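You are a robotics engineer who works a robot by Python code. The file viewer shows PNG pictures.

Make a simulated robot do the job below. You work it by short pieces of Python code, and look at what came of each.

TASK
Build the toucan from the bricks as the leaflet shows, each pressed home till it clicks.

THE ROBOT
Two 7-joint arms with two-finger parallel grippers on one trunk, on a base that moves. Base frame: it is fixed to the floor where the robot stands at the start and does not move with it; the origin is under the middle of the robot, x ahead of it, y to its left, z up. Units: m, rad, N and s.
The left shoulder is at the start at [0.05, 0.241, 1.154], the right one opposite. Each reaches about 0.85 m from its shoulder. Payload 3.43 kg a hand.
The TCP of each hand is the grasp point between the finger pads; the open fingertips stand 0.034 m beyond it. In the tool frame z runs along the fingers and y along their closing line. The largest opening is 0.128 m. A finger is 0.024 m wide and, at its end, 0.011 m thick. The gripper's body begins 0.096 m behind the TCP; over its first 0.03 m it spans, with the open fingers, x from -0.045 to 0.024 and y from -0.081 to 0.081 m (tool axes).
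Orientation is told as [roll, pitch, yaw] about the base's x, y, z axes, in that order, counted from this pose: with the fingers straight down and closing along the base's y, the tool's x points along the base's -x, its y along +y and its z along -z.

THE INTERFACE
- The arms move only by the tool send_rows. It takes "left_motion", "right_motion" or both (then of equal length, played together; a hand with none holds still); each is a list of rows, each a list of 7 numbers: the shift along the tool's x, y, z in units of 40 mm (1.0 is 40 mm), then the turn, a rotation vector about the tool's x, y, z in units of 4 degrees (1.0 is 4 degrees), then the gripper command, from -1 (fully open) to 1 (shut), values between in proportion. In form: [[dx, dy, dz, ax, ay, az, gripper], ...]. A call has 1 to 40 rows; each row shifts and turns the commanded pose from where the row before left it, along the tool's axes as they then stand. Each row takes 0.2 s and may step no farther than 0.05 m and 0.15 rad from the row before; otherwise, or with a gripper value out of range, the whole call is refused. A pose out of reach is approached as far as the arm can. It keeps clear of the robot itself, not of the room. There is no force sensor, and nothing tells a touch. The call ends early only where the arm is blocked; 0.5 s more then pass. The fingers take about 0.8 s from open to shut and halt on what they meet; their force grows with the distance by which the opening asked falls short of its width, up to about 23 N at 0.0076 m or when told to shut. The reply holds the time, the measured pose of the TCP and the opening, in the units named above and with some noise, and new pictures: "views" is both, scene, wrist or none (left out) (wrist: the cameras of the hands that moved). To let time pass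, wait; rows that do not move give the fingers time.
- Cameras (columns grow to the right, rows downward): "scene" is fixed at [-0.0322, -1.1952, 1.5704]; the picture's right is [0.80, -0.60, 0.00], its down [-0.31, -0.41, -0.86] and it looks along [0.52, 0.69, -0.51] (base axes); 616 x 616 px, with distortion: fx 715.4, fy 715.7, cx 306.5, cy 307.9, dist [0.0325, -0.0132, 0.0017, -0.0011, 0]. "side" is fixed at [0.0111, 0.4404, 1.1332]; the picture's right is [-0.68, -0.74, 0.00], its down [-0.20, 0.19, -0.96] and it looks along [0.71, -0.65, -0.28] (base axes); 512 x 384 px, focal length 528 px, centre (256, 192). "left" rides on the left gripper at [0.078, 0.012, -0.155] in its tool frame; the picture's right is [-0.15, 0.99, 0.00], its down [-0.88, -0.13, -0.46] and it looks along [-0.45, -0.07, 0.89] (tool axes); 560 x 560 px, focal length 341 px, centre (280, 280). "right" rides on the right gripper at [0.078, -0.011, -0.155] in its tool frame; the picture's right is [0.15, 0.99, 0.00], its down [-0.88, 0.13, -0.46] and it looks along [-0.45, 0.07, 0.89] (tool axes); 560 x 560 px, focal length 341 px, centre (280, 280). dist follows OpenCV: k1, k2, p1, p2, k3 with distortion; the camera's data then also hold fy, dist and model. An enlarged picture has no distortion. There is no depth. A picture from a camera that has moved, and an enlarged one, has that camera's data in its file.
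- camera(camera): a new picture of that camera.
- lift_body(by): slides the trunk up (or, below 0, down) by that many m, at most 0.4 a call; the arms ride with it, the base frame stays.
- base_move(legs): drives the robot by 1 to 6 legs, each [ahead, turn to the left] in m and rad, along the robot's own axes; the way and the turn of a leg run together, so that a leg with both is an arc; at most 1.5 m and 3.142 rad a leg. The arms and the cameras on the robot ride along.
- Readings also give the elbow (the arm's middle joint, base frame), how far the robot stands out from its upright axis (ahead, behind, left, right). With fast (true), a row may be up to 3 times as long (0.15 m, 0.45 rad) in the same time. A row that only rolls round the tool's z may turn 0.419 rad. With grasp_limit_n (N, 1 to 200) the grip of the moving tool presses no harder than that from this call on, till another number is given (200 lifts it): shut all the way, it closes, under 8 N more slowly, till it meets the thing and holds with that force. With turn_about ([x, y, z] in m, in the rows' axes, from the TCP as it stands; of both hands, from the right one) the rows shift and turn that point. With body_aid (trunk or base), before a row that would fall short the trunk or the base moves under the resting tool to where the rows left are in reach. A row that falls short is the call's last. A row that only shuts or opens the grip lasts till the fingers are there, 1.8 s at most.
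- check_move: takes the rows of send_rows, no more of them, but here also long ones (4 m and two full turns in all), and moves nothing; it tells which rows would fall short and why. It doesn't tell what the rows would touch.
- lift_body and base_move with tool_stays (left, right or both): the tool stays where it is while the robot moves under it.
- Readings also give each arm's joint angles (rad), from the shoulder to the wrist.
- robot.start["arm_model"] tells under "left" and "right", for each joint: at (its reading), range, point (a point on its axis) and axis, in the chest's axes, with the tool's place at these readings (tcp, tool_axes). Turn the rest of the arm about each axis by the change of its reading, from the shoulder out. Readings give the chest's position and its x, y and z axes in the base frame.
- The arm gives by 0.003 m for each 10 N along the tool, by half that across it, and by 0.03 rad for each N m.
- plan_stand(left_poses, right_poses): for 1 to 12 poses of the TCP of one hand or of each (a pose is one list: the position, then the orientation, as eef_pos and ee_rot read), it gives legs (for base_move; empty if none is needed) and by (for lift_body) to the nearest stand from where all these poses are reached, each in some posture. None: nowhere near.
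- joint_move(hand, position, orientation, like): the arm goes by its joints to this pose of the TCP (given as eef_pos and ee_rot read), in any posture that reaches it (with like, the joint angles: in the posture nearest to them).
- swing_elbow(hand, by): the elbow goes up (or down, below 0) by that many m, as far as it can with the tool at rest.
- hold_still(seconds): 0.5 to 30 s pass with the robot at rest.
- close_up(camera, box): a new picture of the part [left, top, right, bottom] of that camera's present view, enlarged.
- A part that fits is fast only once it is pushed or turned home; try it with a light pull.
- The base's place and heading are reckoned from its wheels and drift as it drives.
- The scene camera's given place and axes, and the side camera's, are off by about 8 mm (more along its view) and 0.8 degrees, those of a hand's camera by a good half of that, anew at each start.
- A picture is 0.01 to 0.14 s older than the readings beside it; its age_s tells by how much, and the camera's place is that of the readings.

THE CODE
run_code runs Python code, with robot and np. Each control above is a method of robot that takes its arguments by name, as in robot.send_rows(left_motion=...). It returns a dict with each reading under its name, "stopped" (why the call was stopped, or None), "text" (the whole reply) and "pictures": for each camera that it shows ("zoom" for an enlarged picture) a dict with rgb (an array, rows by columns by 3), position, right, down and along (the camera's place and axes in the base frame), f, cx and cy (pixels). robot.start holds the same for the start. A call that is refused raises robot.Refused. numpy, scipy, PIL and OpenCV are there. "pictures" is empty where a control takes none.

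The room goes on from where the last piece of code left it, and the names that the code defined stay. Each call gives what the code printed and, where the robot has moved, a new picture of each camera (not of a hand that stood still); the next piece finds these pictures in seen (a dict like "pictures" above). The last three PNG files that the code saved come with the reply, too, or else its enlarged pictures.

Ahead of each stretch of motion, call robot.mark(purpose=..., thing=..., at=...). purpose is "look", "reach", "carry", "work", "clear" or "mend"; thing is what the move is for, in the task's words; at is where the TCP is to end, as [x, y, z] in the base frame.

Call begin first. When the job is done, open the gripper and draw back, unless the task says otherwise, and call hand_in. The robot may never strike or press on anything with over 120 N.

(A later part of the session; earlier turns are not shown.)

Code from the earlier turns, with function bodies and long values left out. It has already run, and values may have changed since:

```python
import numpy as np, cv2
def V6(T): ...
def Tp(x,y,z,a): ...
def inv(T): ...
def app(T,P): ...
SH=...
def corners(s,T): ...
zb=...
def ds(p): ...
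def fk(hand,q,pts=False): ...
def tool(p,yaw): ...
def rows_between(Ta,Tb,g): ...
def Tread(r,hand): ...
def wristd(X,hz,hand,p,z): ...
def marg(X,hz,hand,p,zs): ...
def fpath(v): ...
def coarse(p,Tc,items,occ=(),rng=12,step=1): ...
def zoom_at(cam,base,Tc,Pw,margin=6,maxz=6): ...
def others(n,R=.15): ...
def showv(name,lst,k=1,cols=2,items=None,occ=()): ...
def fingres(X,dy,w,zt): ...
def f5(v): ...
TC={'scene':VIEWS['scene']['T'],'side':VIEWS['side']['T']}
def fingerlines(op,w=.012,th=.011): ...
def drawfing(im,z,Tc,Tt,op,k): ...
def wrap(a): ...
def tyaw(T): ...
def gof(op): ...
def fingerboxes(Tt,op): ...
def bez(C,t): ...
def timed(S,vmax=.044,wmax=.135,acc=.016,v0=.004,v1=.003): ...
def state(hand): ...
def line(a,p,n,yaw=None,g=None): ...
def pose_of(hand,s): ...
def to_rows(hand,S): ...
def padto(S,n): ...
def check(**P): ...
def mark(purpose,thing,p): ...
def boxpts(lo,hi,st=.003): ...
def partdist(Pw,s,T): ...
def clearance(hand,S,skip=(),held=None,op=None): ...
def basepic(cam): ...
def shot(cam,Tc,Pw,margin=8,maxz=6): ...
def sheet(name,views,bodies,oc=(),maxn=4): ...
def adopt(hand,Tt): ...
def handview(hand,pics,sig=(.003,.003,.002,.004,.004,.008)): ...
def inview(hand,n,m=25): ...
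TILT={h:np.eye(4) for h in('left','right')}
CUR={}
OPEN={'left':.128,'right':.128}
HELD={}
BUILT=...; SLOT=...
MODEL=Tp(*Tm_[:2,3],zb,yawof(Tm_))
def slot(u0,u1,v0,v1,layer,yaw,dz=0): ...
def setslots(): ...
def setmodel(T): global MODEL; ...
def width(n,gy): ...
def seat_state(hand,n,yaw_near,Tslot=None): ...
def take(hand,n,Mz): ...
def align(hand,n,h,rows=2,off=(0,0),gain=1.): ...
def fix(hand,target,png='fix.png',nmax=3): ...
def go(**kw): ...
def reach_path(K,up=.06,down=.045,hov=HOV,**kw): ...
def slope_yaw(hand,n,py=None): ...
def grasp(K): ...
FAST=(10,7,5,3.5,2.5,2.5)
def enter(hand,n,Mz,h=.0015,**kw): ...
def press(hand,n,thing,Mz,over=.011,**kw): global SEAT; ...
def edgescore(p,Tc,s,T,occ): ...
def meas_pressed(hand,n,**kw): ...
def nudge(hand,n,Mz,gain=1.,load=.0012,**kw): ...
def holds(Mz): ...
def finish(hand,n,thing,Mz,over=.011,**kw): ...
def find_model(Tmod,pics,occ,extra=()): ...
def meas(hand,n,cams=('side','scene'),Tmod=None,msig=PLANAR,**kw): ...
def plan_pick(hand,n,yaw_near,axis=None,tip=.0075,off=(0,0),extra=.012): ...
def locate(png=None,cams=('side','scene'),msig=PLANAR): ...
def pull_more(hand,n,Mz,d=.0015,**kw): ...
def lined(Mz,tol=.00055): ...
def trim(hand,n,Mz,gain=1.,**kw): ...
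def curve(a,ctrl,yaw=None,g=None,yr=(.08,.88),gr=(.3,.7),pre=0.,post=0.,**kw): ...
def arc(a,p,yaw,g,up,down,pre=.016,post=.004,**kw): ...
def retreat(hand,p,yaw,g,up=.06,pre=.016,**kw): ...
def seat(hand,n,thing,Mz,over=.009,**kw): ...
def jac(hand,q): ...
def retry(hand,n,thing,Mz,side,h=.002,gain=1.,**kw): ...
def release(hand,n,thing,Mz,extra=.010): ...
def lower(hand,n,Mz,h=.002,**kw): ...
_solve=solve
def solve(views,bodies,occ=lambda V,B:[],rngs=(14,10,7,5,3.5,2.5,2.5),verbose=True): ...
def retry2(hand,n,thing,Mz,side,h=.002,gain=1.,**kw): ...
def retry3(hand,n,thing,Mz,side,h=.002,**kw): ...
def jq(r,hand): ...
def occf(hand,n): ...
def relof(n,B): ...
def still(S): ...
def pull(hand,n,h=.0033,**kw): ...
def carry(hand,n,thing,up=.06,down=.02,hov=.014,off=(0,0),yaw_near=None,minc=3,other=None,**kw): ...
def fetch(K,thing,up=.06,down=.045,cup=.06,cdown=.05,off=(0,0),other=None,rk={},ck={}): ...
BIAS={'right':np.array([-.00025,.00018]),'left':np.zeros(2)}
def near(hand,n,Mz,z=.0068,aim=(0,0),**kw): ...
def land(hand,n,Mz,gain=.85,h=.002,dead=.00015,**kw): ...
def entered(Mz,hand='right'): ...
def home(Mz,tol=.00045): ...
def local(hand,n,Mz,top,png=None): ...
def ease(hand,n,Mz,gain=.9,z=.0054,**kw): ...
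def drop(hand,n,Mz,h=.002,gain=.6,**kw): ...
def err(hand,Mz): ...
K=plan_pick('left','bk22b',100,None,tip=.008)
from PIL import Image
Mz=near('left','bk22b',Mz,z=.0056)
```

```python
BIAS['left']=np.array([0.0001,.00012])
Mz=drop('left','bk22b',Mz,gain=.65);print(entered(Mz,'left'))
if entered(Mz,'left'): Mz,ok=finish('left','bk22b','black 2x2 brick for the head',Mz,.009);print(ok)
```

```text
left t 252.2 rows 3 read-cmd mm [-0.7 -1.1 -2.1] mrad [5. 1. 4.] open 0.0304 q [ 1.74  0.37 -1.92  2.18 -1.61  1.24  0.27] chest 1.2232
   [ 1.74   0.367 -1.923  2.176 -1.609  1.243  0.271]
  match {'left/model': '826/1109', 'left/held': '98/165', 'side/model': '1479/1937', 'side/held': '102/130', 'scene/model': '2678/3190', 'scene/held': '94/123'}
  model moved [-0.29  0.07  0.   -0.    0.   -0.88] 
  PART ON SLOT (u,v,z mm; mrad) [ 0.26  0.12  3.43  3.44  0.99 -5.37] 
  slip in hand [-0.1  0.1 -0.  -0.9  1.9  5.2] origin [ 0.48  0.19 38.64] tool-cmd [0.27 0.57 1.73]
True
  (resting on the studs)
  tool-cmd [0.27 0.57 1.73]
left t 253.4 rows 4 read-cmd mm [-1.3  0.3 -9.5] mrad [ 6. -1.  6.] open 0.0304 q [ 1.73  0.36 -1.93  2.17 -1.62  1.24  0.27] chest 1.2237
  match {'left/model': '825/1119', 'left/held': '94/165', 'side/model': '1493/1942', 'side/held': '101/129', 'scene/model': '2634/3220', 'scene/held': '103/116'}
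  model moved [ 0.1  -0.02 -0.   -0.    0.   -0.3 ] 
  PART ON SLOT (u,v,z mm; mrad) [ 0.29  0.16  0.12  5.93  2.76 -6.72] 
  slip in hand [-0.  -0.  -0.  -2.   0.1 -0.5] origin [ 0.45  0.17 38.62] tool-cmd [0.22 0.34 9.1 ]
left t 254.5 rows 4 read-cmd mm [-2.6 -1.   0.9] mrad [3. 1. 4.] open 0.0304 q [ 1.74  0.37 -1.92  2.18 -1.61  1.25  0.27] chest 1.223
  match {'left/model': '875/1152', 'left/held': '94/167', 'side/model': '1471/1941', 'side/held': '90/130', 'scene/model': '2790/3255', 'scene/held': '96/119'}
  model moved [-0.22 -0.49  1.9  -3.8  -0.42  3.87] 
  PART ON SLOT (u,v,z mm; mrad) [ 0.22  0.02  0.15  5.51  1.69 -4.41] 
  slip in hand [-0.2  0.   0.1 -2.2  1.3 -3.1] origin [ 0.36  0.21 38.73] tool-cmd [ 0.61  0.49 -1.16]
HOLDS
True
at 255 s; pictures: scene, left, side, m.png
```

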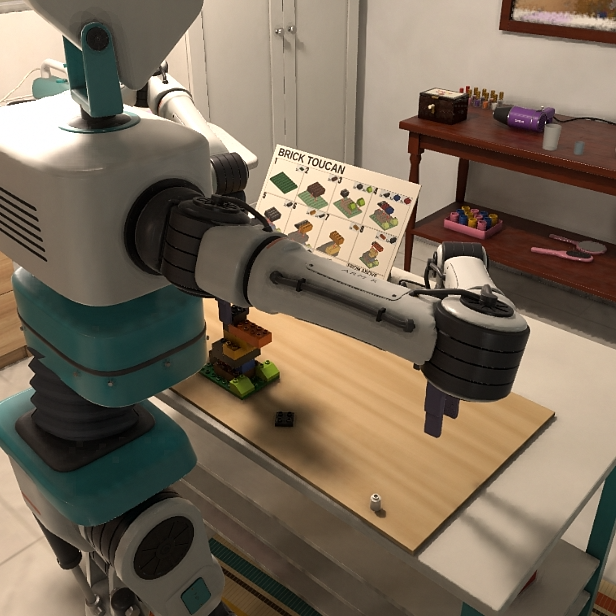

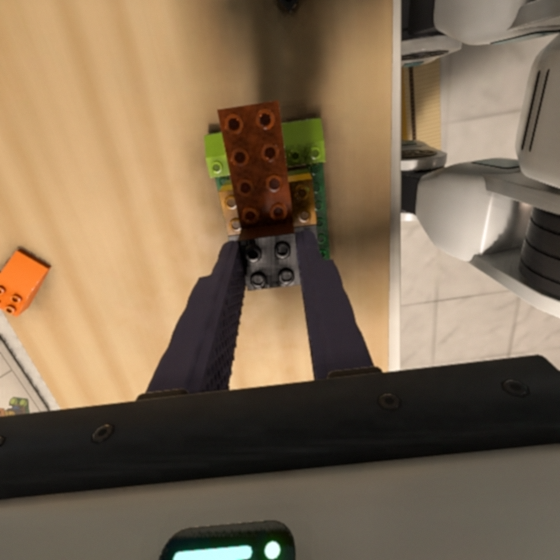

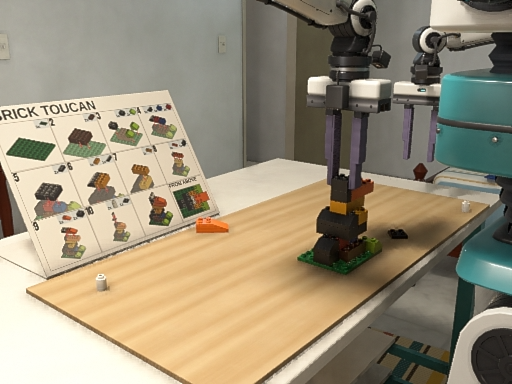

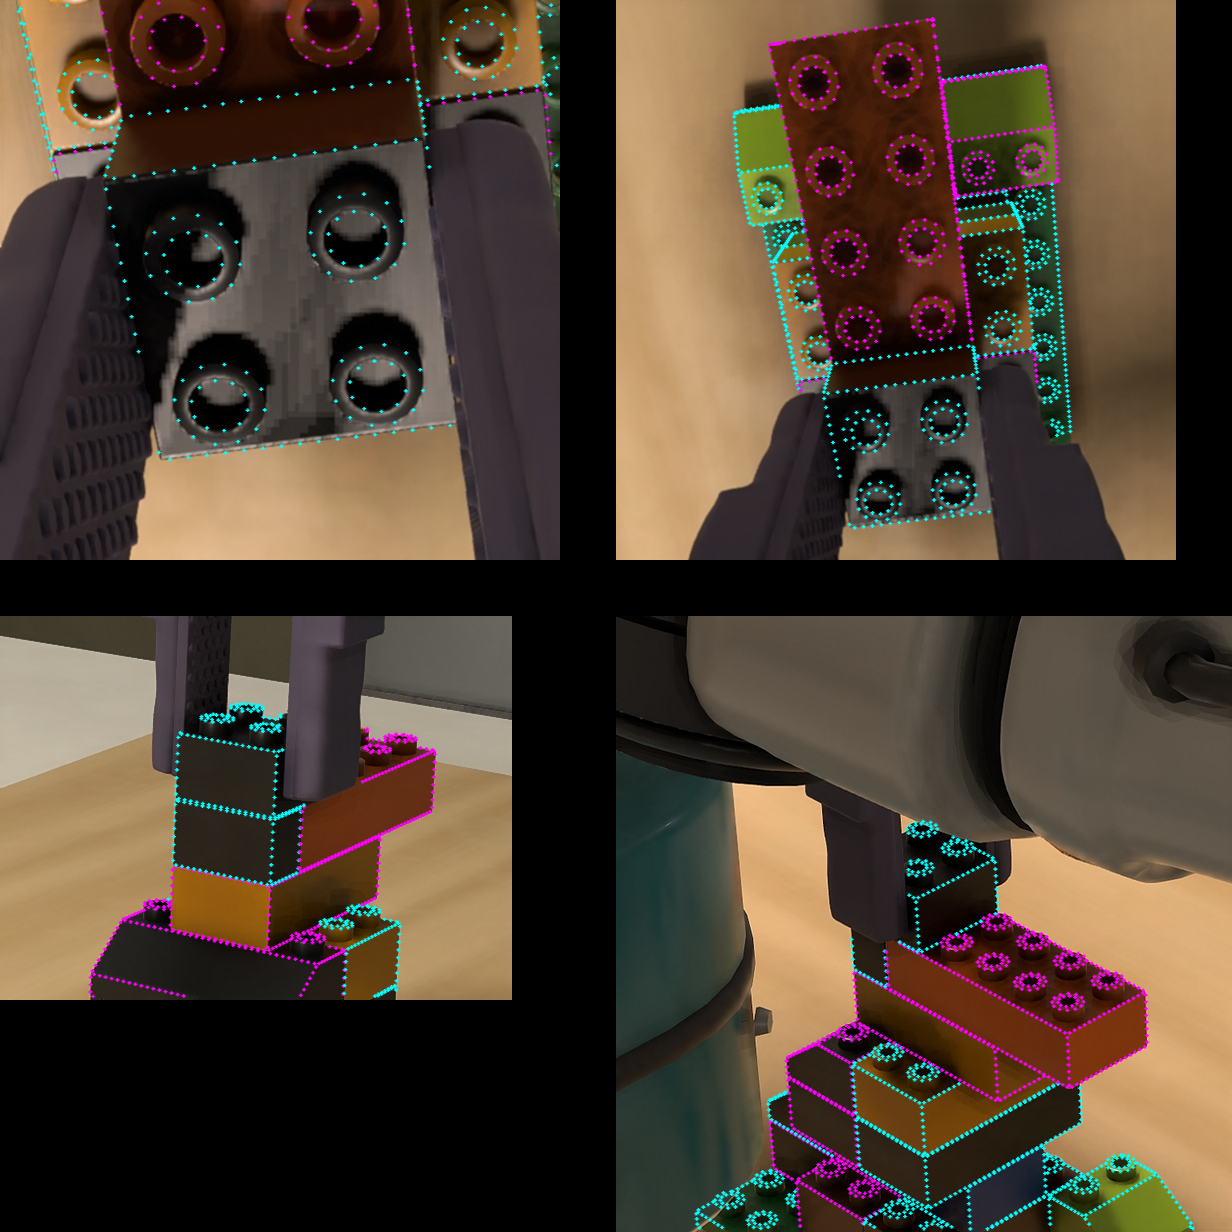

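```python
release('left','bk22b','black 2x2 brick for the head',Mz)
def rayc(c,u,v):
    P=seen[c];f=P['f'];d=np.array([(u-P['cx'])/f,(v-P['cy'])/f,1]);d=TC[c][:3,:3]@d;return TC[c][:3,3],d/np.linalg.norm(d)
def tri2(a,b):
    (o1,d1),(o2,d2)=rayc('side',*a),rayc('scene',*b);t=np.linalg.lstsq(np.c_[d1,-d2],o2-o1,rcond=None)[0];return (o1+t[0]*d1+o2+t[1]*d2)/2
tr=tri2((165,90),(423,184));br=tri2((221,216),(375,319));o,d=rayc('side',48,277);bl=o+d*(br[2]-o[2])/d[2]
print(ds(tr),tr[2],ds(br),br[2],ds(bl),zb)
K=plan_pick('left','orsl',slope_yaw('left','orsl'),0,off=(-.007,0),tip=.0085);print(K,np.degrees(K['yaw']),ds(K['p']))
nrm=np.cross(br-bl,tr-br);nrm/=np.linalg.norm(nrm);nrm*=np.sign(nrm[2])
T=tool(K['p'],K['yaw']);pts=np.array([[x,y,z] for x in(-.045,.024) for y in(-.081,.081) for z in(-.096,-.17)]+[[x,y,.034] for x in(-.012,.012) for y in(-.033,.033)])
print(((app(T,pts)-br)@nrm).round(3))
S=reach_path(K,up=.05,down=.08);print(check(left=S))
```

```text
located: moved [ 0.25  0.22  0.   -0.    0.    4.45] at [ 0.5004 -0.3199] [[1482, 1968], [1809, 2061]]
[ 0.9965 -0.3676] 1.0275651030229938 [ 0.8414 -0.376 ] 0.7622258631065357 [0.839  0.0402] 0.7713786076528283
{'n': 'orsl', 'hand': 'left', 'p': array([ 0.8029, -0.151 ,  0.8139]), 'yaw': np.float64(0.9016439753895891), 'g': 0.32222772269880007, 'w': np.float64(0.03137742574727679)} 51.66039441322092 [ 0.7713 -0.2693]
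[0.058 0.096 0.153 0.191 0.102 0.14  0.197 0.235 0.042 0.081 0.057 0.096]
left orsl 13 turn -47 path {'or25': (6.7, 0), 'bk22b': (3.0, 1), 'bk12': (6.6, 0), 'orsl': (12.3, 13)}
   at grasp {'orsl': (6.3, 0)}
every row is in reach
at 256 s; pictures: scene, left, side, 1322_zoom.png, 1323_zoom.png
```

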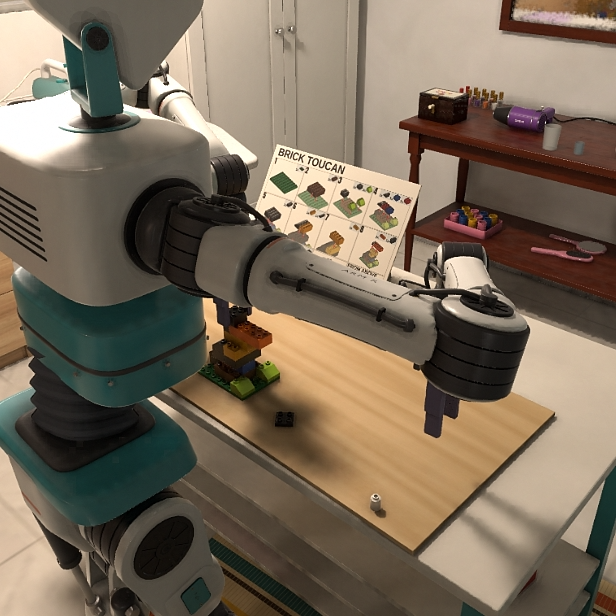

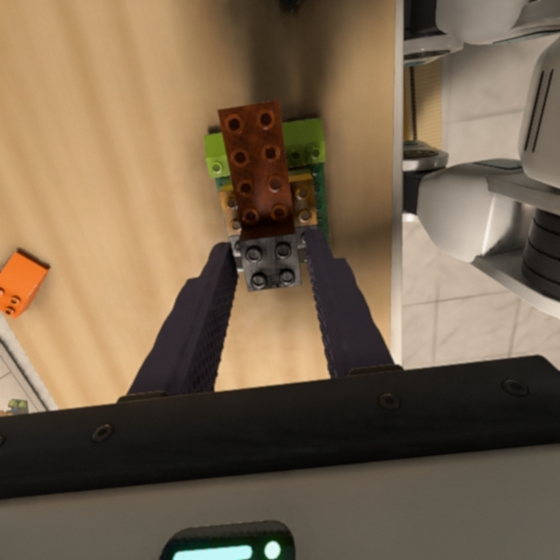

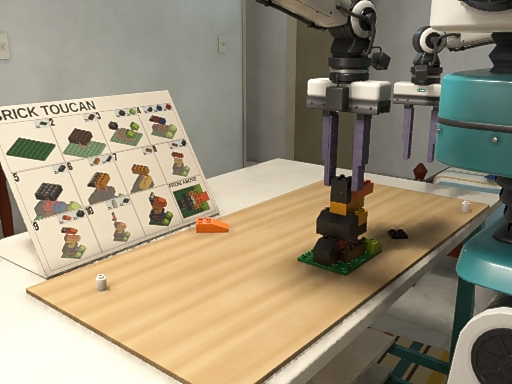

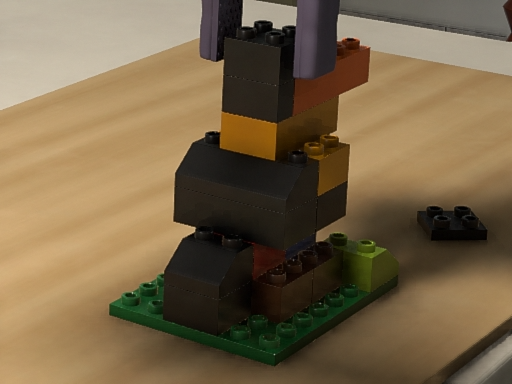

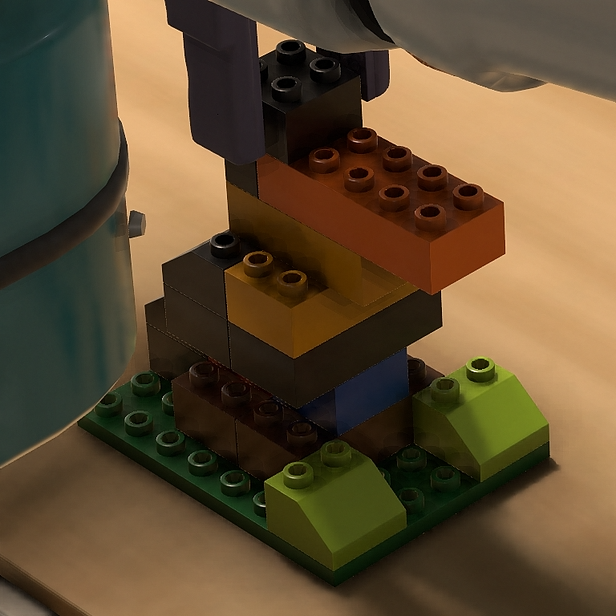

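```python
Mz=fetch(K,'orange slope',up=.06,down=.08,cup=.15,cdown=.025,off=(.004,0),rk=dict(pre=.021))
```

```text
left orsl 13 turn -47 path {'or25': (6.7, 0), 'bk22b': (4.9, 0), 'bk12': (6.6, 0), 'orsl': (12.3, 13)}
   at grasp {'orsl': (6.3, 0)}
left t 258.9 rows 14 read-cmd mm [ 0.5 -1.3  0.1] mrad [-1. -2. 10.] open 0.0438 q [ 1.43  0.23 -1.87  0.98 -1.5   1.22 -1.6 ] chest 1.2235
  match {'left/orsl': '165/238'}
  tool seen-cmd mm [ 0.68 -1.15  0.16] mrad [-0.1 -0.   4.9]
left t 260.7 rows 1 read-cmd mm [ 0.2  1.6 -1.5] mrad [-1. -2.  3.] open 0.0309 q [ 1.38  0.21 -1.88  0.94 -1.52  1.18 -1.6 ] chest 1.2235
15 every row is in reach {'bk22b': (4.6, 13), 'or25': (9.8, 14)} turn 47
left t 264.0 rows 15 read-cmd mm [-0.6 -0.3 -2.2] mrad [-2.  4.  0.] open 0.0309 q [ 1.77  0.22 -1.88  2.06 -1.52  1.24  0.28] chest 1.224
  match {'left/model': '926/1178', 'left/held': '146/234', 'side/model': '1496/1937', 'side/held': '136/158', 'scene/model': '2765/3248', 'scene/held': '89/123'}
  model moved [-0.01  0.01  0.   -0.    0.   -0.32] 
  PART ON SLOT (u,v,z mm; mrad) [ 4.09 -0.38 15.03 -0.71 -2.95 -1.04] 
  slip in hand [-1.1  0.1  0.1  0.6  0.7  3.6] origin [ 5.97  0.07 42.63] tool-cmd [-0.11 -1.04  1.15]
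at 264 s; pictures: scene, left, side, fix.png, m.png
```

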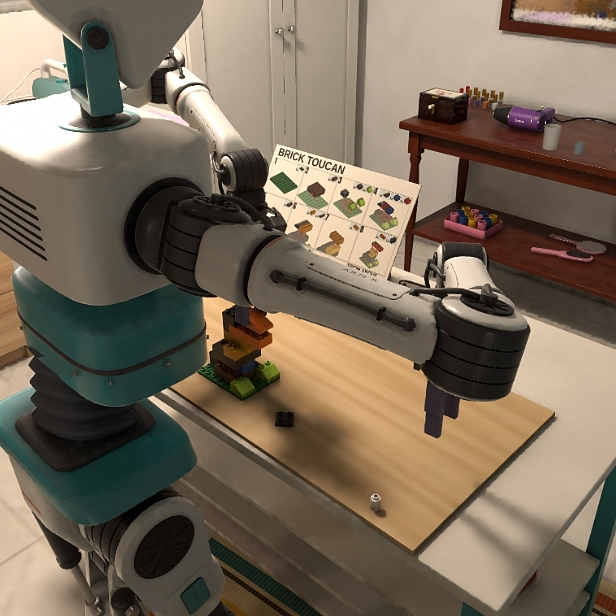

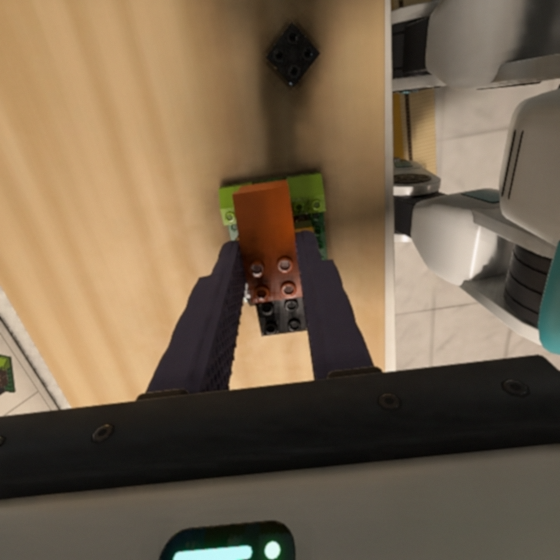

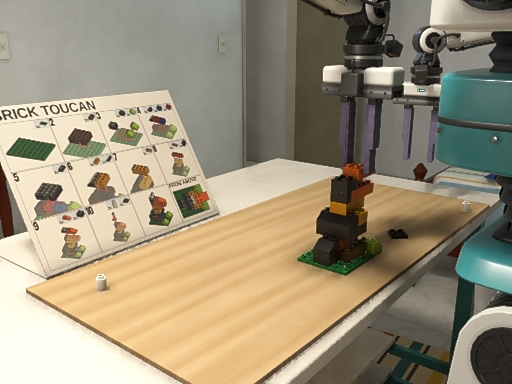

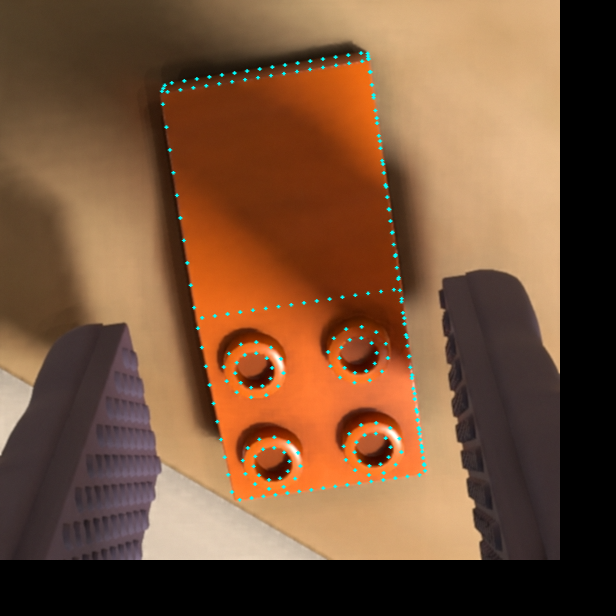

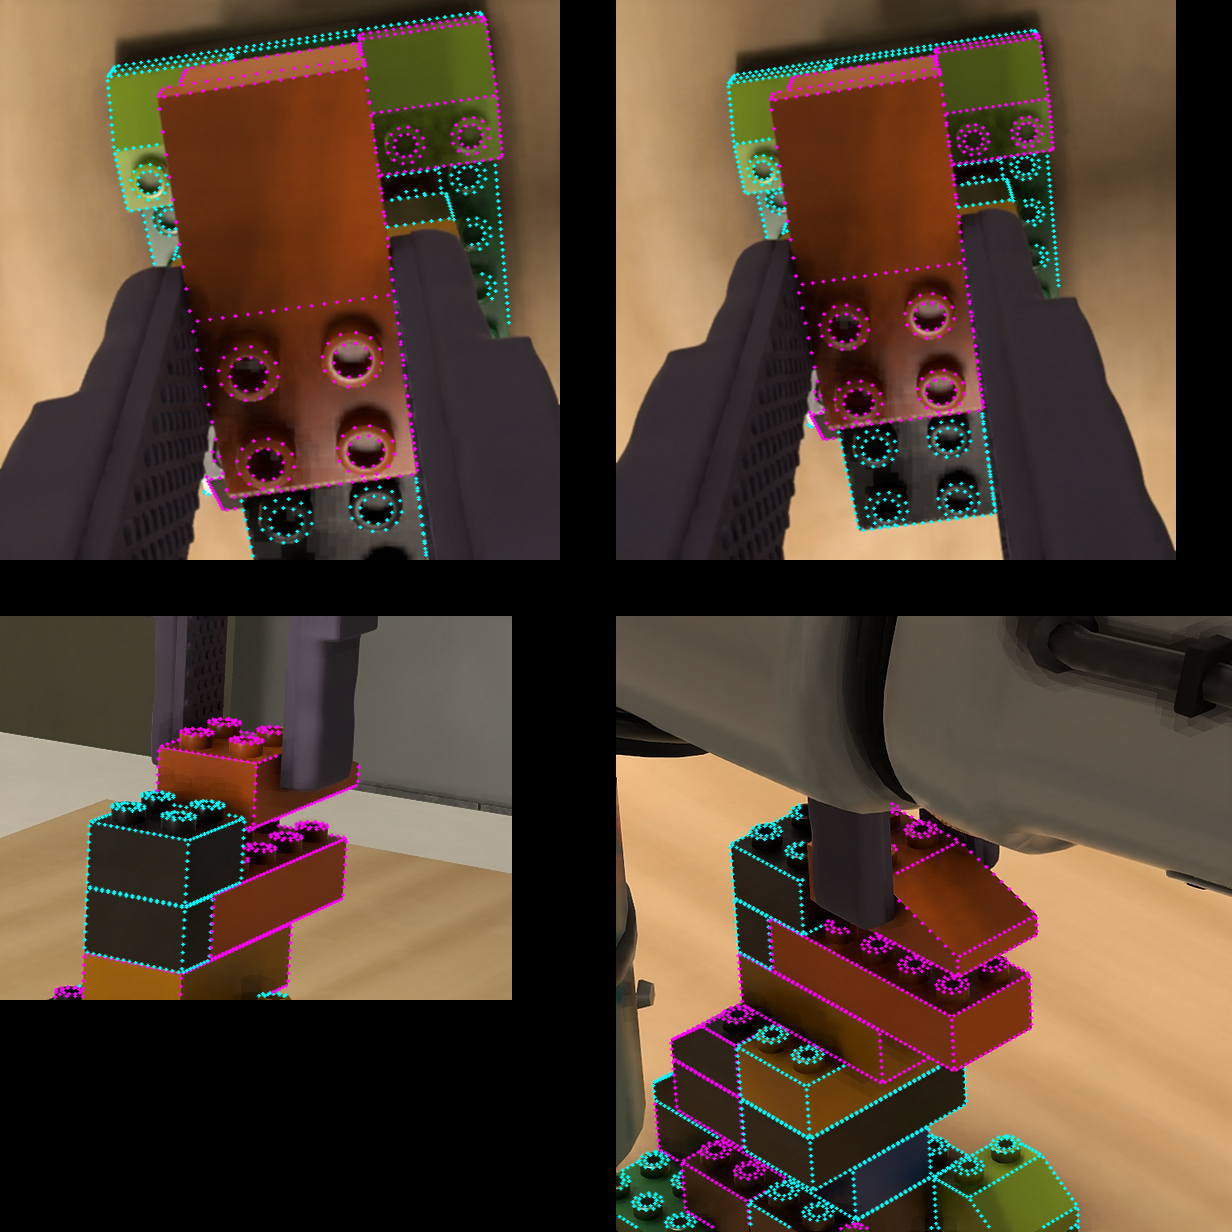

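```python
Mz=near('left','orsl',Mz,z=.0056);r=local('left','orsl',Mz,['or25','bk12','bk22b']);print(err('left',Mz))
```

```text
tool seen-cmd mm [ 1.01  0.27 -1.15] mrad [-1.3  2.2 -2.2]
left t 264.8 rows 3 read-cmd mm [-1.9  0.1  0.2] mrad [-2.  4.  4.] open 0.0309 q [ 1.75  0.22 -1.9   2.07 -1.55  1.23  0.29] chest 1.224
   [ 1.752  0.225 -1.902  2.07  -1.548  1.229  0.288]
  match {'left/model': '984/1232', 'left/held': '148/237', 'side/model': '1556/2003', 'side/held': '134/154', 'scene/model': '2752/3237', 'scene/held': '90/124'}
  model moved [-0.13  0.01  0.   -0.    0.    0.51] 
  PART ON SLOT (u,v,z mm; mrad) [ 0.2  -0.34  5.12 -1.15 -4.94 -3.36] 
  slip in hand [-0.1 -0.   0.2  1.6  0.6  1.8] origin [ 6.    0.03 42.78] tool-cmd [-0.43 -0.04 -0.32]
  top vs model [ 0.28  0.03  0.03 -1.35  1.38 -1.49]  part on top [ 0.15 -0.32  5.06  0.4  -6.41 -2.4 ] {'left': '280/321', 'side': '298/361', 'scene': '407/438'}
0.00047178765489284594
at 265 s; pictures: scene, left, side, m.png
```

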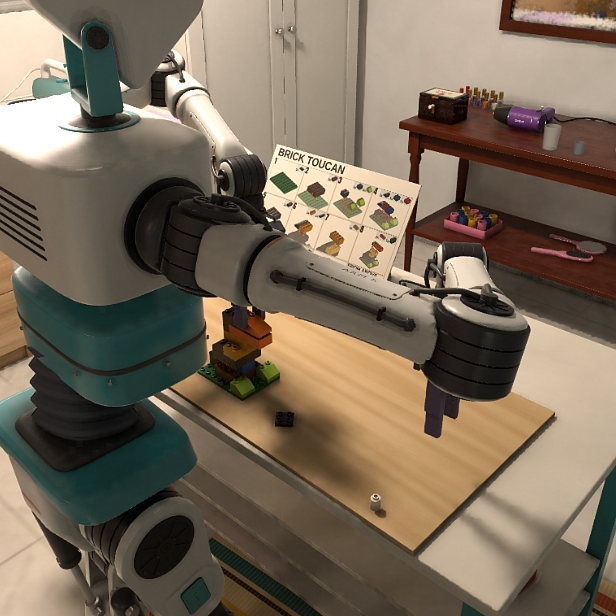

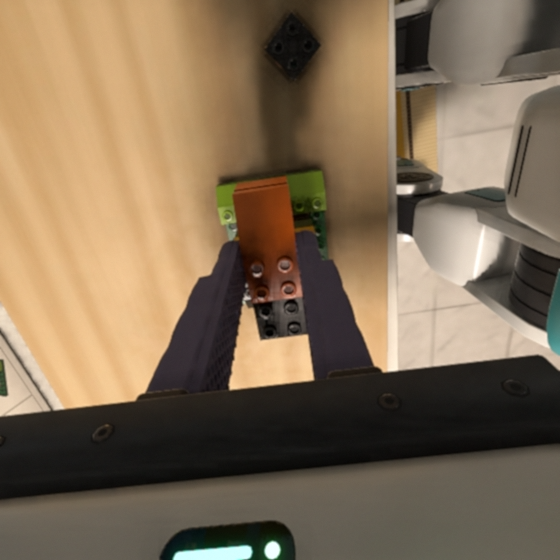

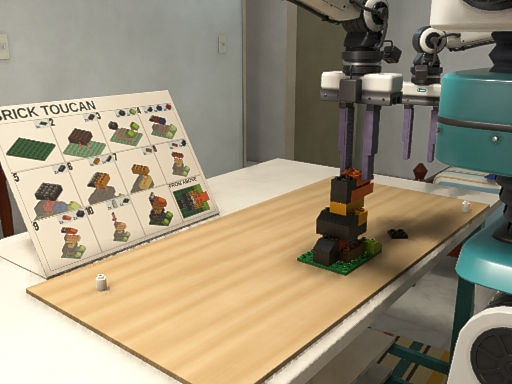

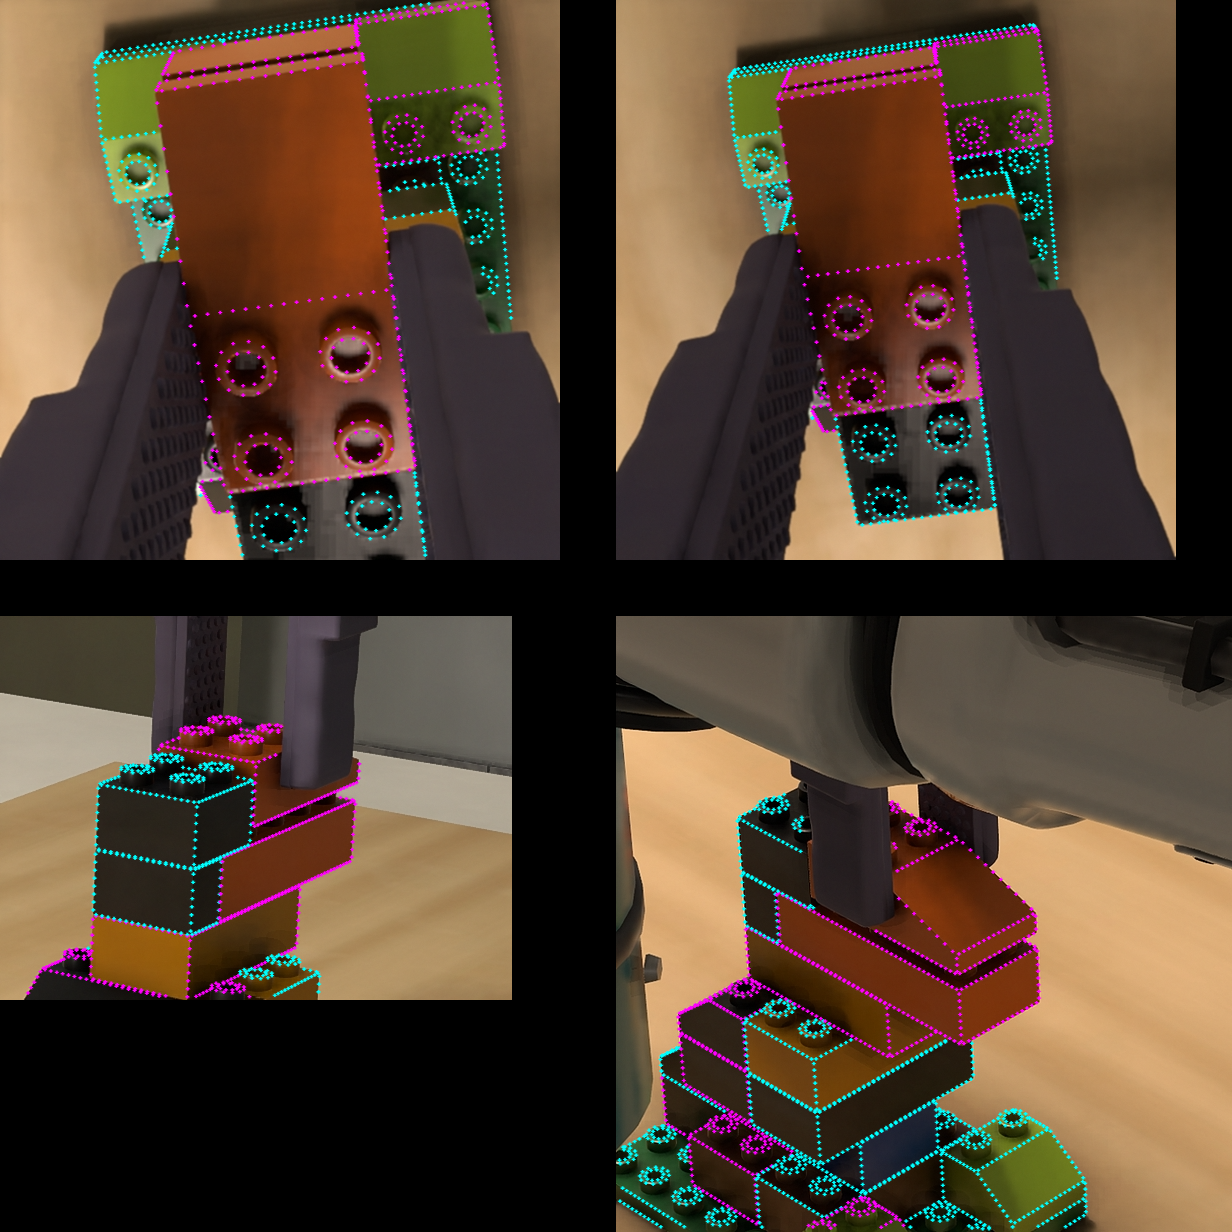

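```python
BIAS['left']=np.array([0.0001,.00005])
Mz=drop('left','orsl',Mz,gain=.9);print(entered(Mz,'left'));r=local('left','orsl',Mz,['or25','bk12','bk22b','yelb'])
```

```text
left t 265.5 rows 3 read-cmd mm [-2.8 -0.5 -1.4] mrad [-2.  5.  4.] open 0.0309 q [ 1.75  0.23 -1.91  2.07 -1.56  1.23  0.29] chest 1.2241
   [ 1.749  0.229 -1.906  2.072 -1.555  1.225  0.286]
  match {'left/model': '957/1226', 'left/held': '150/236', 'side/model': '1555/2016', 'side/held': '128/146', 'scene/model': '2729/3266', 'scene/held': '98/124'}
  model moved [-0.72  0.08  0.   -0.    0.    1.06] 
  PART ON SLOT (u,v,z mm; mrad) [ 0.06  0.05  3.56 -0.03 -6.34 -4.79] 
  slip in hand [-0.1 -0.   0.2  1.9  0.3  2.3] origin [ 5.99  0.05 42.8 ] tool-cmd [-0.41  0.81  1.25]
True
  top vs model [ 0.24  0.1   0.01 -0.83  2.25 -1.32]  part on top [ 0.03  0.02  3.54  0.89 -8.73 -4.12] {'left': '259/321', 'side': '397/474', 'scene': '527/613'}
at 266 s; pictures: scene, side, m.png
```

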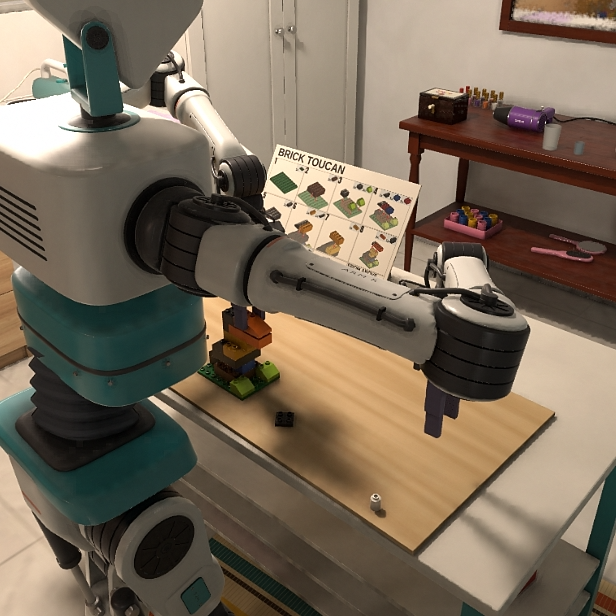

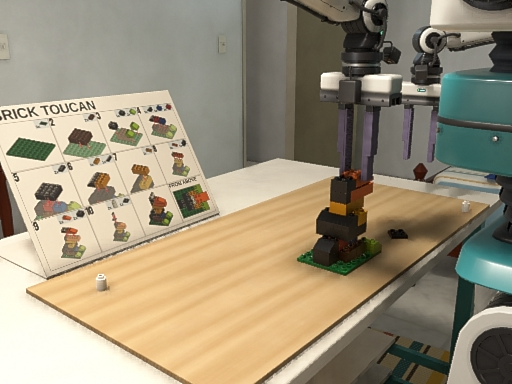

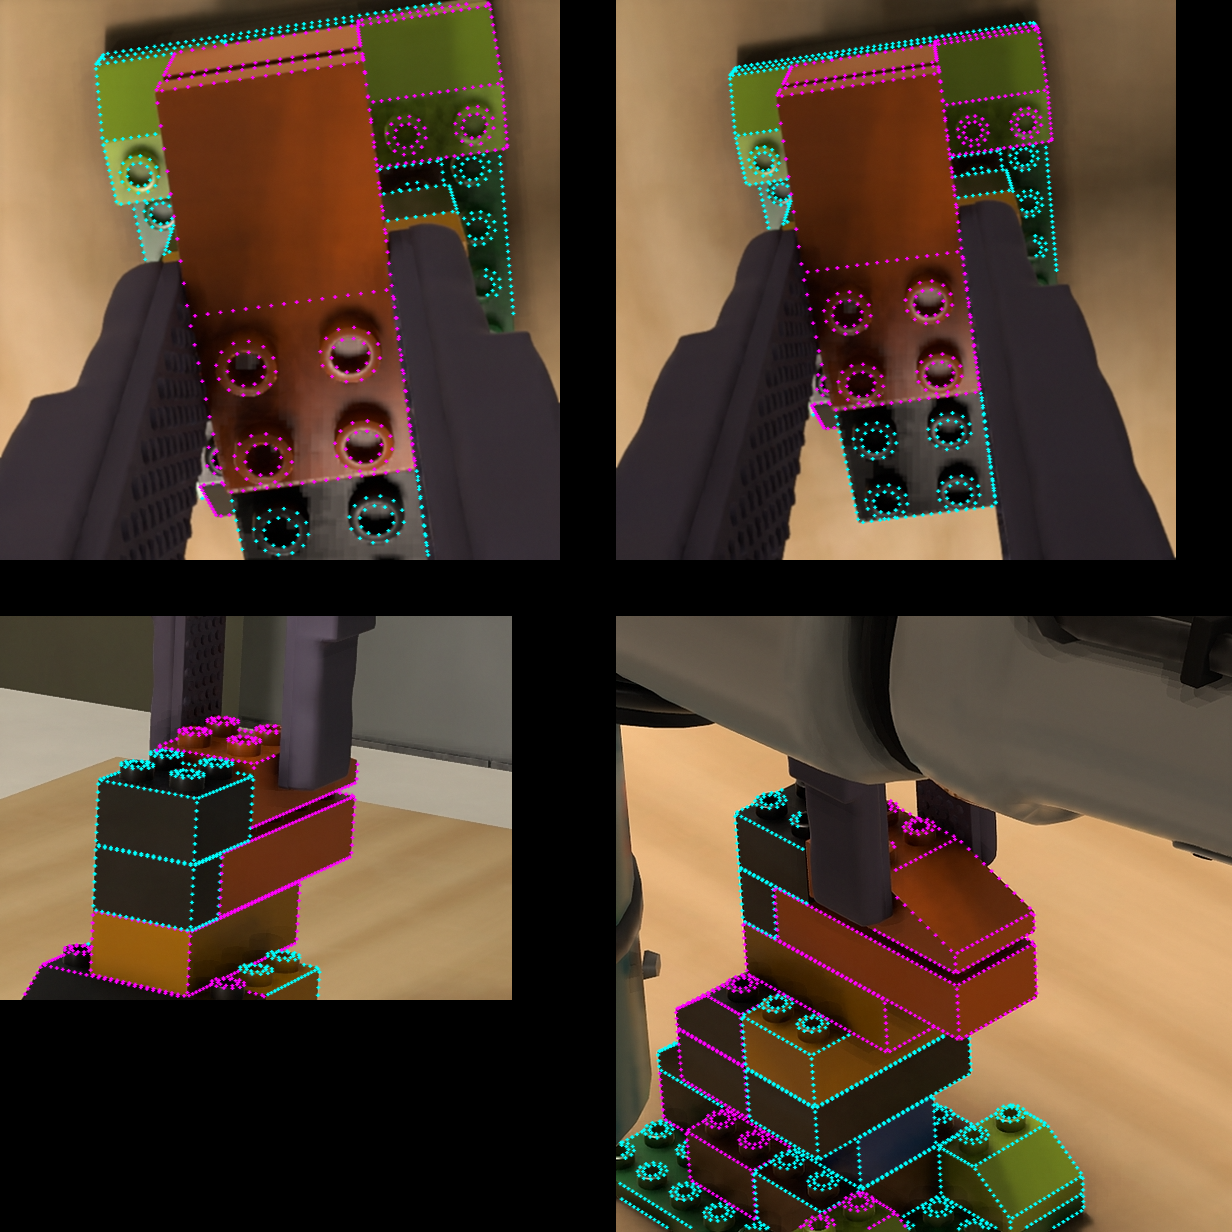

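```python
setmodel(Mz['Tm']);HELD['orsl']=inv(tool(Mz['Tt'][:3,3],tyaw(Mz['Tt']))@TILT['left'])@Mz['Tb']
a=state('left');SEAT=Mz['Tt'][:3,3]-[0,0,Mz['rel'][2]];mark('work','orange slope',SEAT)
go(left=still(line(a,[*a[:2],SEAT[2]-.0072],3)))
Mz=meas_pressed('left','orsl',rngs=FAST);r=local('left','orsl',Mz,['or25','bk12','bk22b','yelb'])
```

```text
left t 266.4 rows 4 read-cmd mm [-1.3 -0.6 -7.2] mrad [2. 6. 4.] open 0.0309 q [ 1.74  0.22 -1.91  2.06 -1.57  1.22  0.29] chest 1.2246
  match {'left/model': '862/1293', 'left/held': '140/236', 'side/model': '1333/2040', 'side/held': '124/142', 'scene/model': '2524/3303', 'scene/held': '40/124'}
  model moved [-0.01 -0.07  0.   -0.    0.   -0.94] 
  PART ON SLOT (u,v,z mm; mrad) [  1.16   0.02   1.08   4.03 -14.33  -4.53] 
  slip in hand [-0.2 -0.   0.3  1.2  1.2  0.2] origin [ 5.94  0.03 43.07] tool-cmd [-0.6  -0.21  8.53]
  top vs model [ 1.35  0.05 -0.31  0.02 14.17 -2.36]  part on top [  0.08   0.06   1.2    3.72 -26.71  -3.21] {'left': '204/289', 'side': '364/467', 'scene': '494/576'}
at 266 s; pictures: scene, left, side, m.png
```

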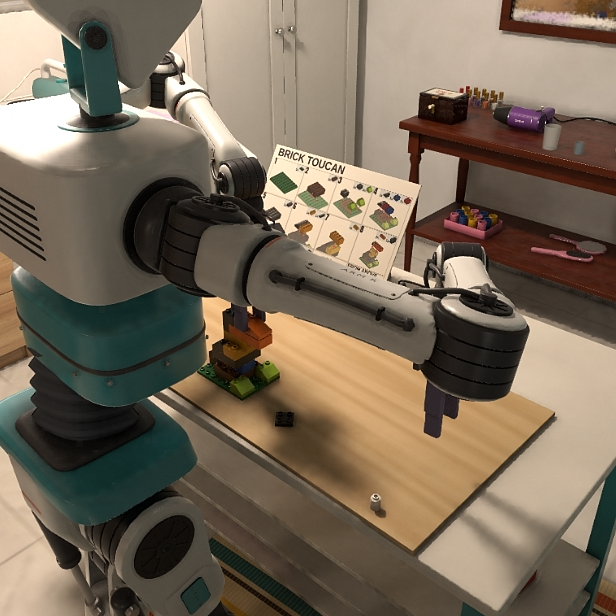

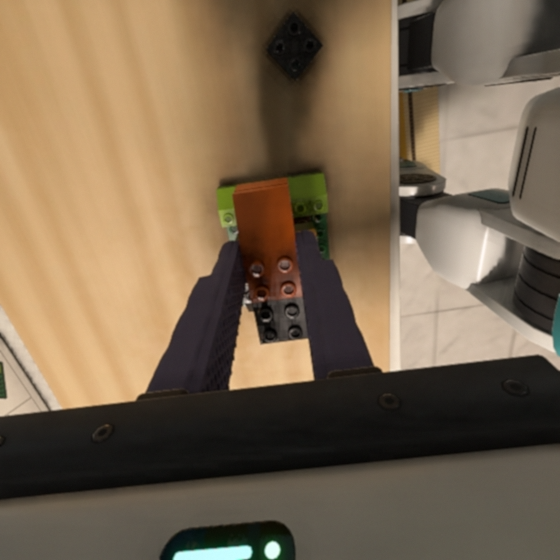

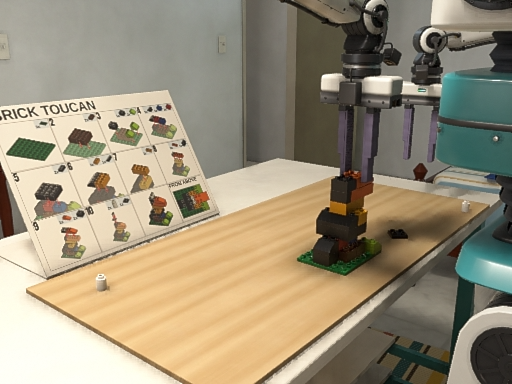

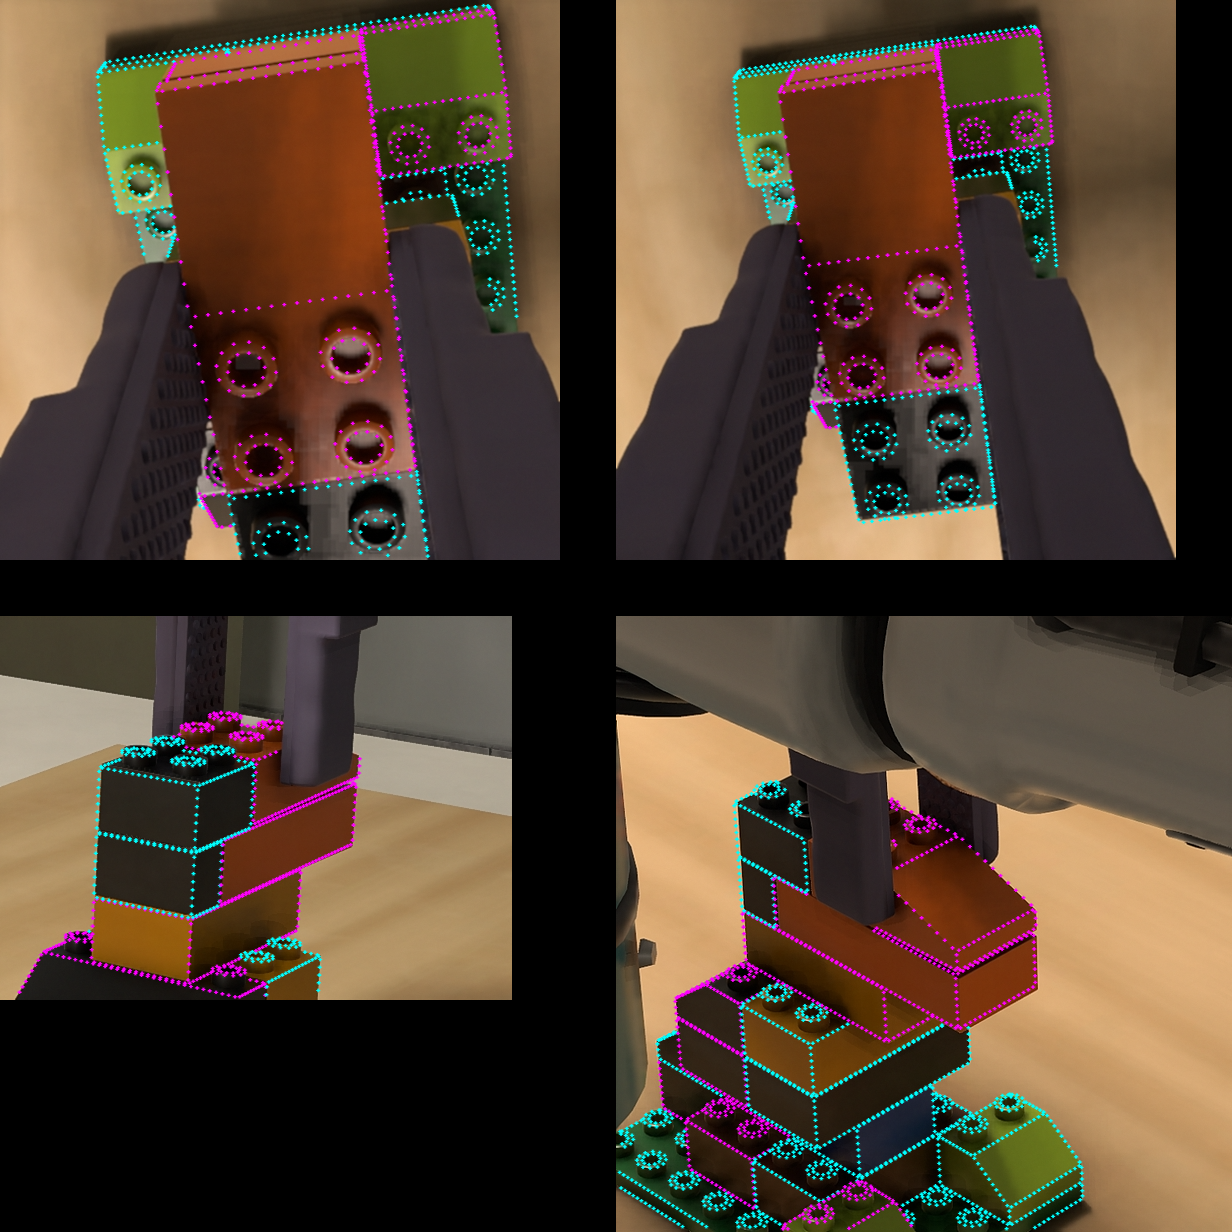

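```python
def looks(png,items):
    ims=[]
    for c,P in items:
        z=shot(c,TC[c],app(MODEL,np.array(P)),5);ims.append(np.array(Image.fromarray(z['rgb']).resize((700,int(700*z['rgb'].shape[0]/z['rgb'].shape[1])),Image.LANCZOS)))
    H=max(i.shape[0] for i in ims);ims=[np.pad(i,((0,H-i.shape[0]),(0,0),(0,0))) for i in ims]
    if len(ims)%2: ims.append(ims[0]*0)
    im=np.vstack([np.hstack(ims[i:i+2]) for i in range(0,len(ims),2)]);Image.fromarray((255*(im/255.)**.65).astype(np.uint8)).save(png)
TOP=[[-.016,-.016,.083],[.08,.016,.145],[-.016,.016,.145],[.08,-.016,.1]];LOW=[[-.064,-.048,0],[.03,.03,.08],[-.064,.048,0],[.03,-.048,0]]
looks('l.png',[('side',TOP),('side',LOW),('scene',TOP),('scene',[[-.064,-.048,0],[.064,.048,0],[.064,-.048,0],[0,0,.07]])])
def partfit(names,Tmod=None,cams=('side','scene'),groups=None,png=None,extra=[]):
    Tmod=MODEL if Tmod is None else Tmod
    occ=sum([fingerboxes(CUR[h],OPEN[h]) for h in('left','right')],[])+extra
    B={}
    for g in groups:
        T0=Tp(*np.mean([SLOT[k][:3,3] for k in g],0),0);B[g[0]]=dict(T=Tmod@T0,parts=[(SH[k],inv(T0)@SLOT[k]) for k in g],sig=np.array([.002,.002,.001,.02,.02,.01]),T0=T0)
    V={}
    for c in cams:
        P=[np.vstack([corners(SH[k],Tmod@SLOT[k]) for k in names if lo<=SLOT[k][2,3]<hi]) for lo,hi in((0,.03),(.04,.09),(.1,.2))]
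        V[c]=dict(T=TC[c],pics=[(shot(c,TC[c],p,5),list(B)) for p in P],rs=.6)
    q=_solve(V,B,lambda V,B:occ,(6,4,3,2.5),False)
    for k,b in B.items(): print(k.ljust(8),(V6(inv(Tmod@b['T0'])@b['T'])*1e3).round(2),[f'{a[0]}/{a[1]}' for kk,a in q.items() if kk[1]==k])
    if png: sheet(png,V,B,occ)
    return B
B_=partfit(BUILT,groups=[['plate','lime1','lime2'],['brown1','brown2','bk22a','bksl2'],['bk24a','bk24b','bksl4','yela'],['yelb'],['or25','bk12','bk22b']],extra=[(SH['orsl'],Mz['Tb'])])
```

```text
plate    [-0.07 -0.13 -0.02 -0.43 -0.68 -0.43] ['584/679', '1574/1781']
brown1   [-0.11 -0.09  0.03 -4.22 -0.52 -0.21] ['527/737', '679/1042']
bk24a    [ 0.06 -0.06  0.15 -2.23  7.98  2.56] ['704/978', '1002/1155']
yelb     [ 0.38  0.11  0.05  0.25 20.32  1.4 ] ['187/209', '134/195']
or25     [ 0.9   0.06  0.16 -2.99 17.38 -0.16] ['425/515', '533/588']
at 266 s; pictures: l.png
```

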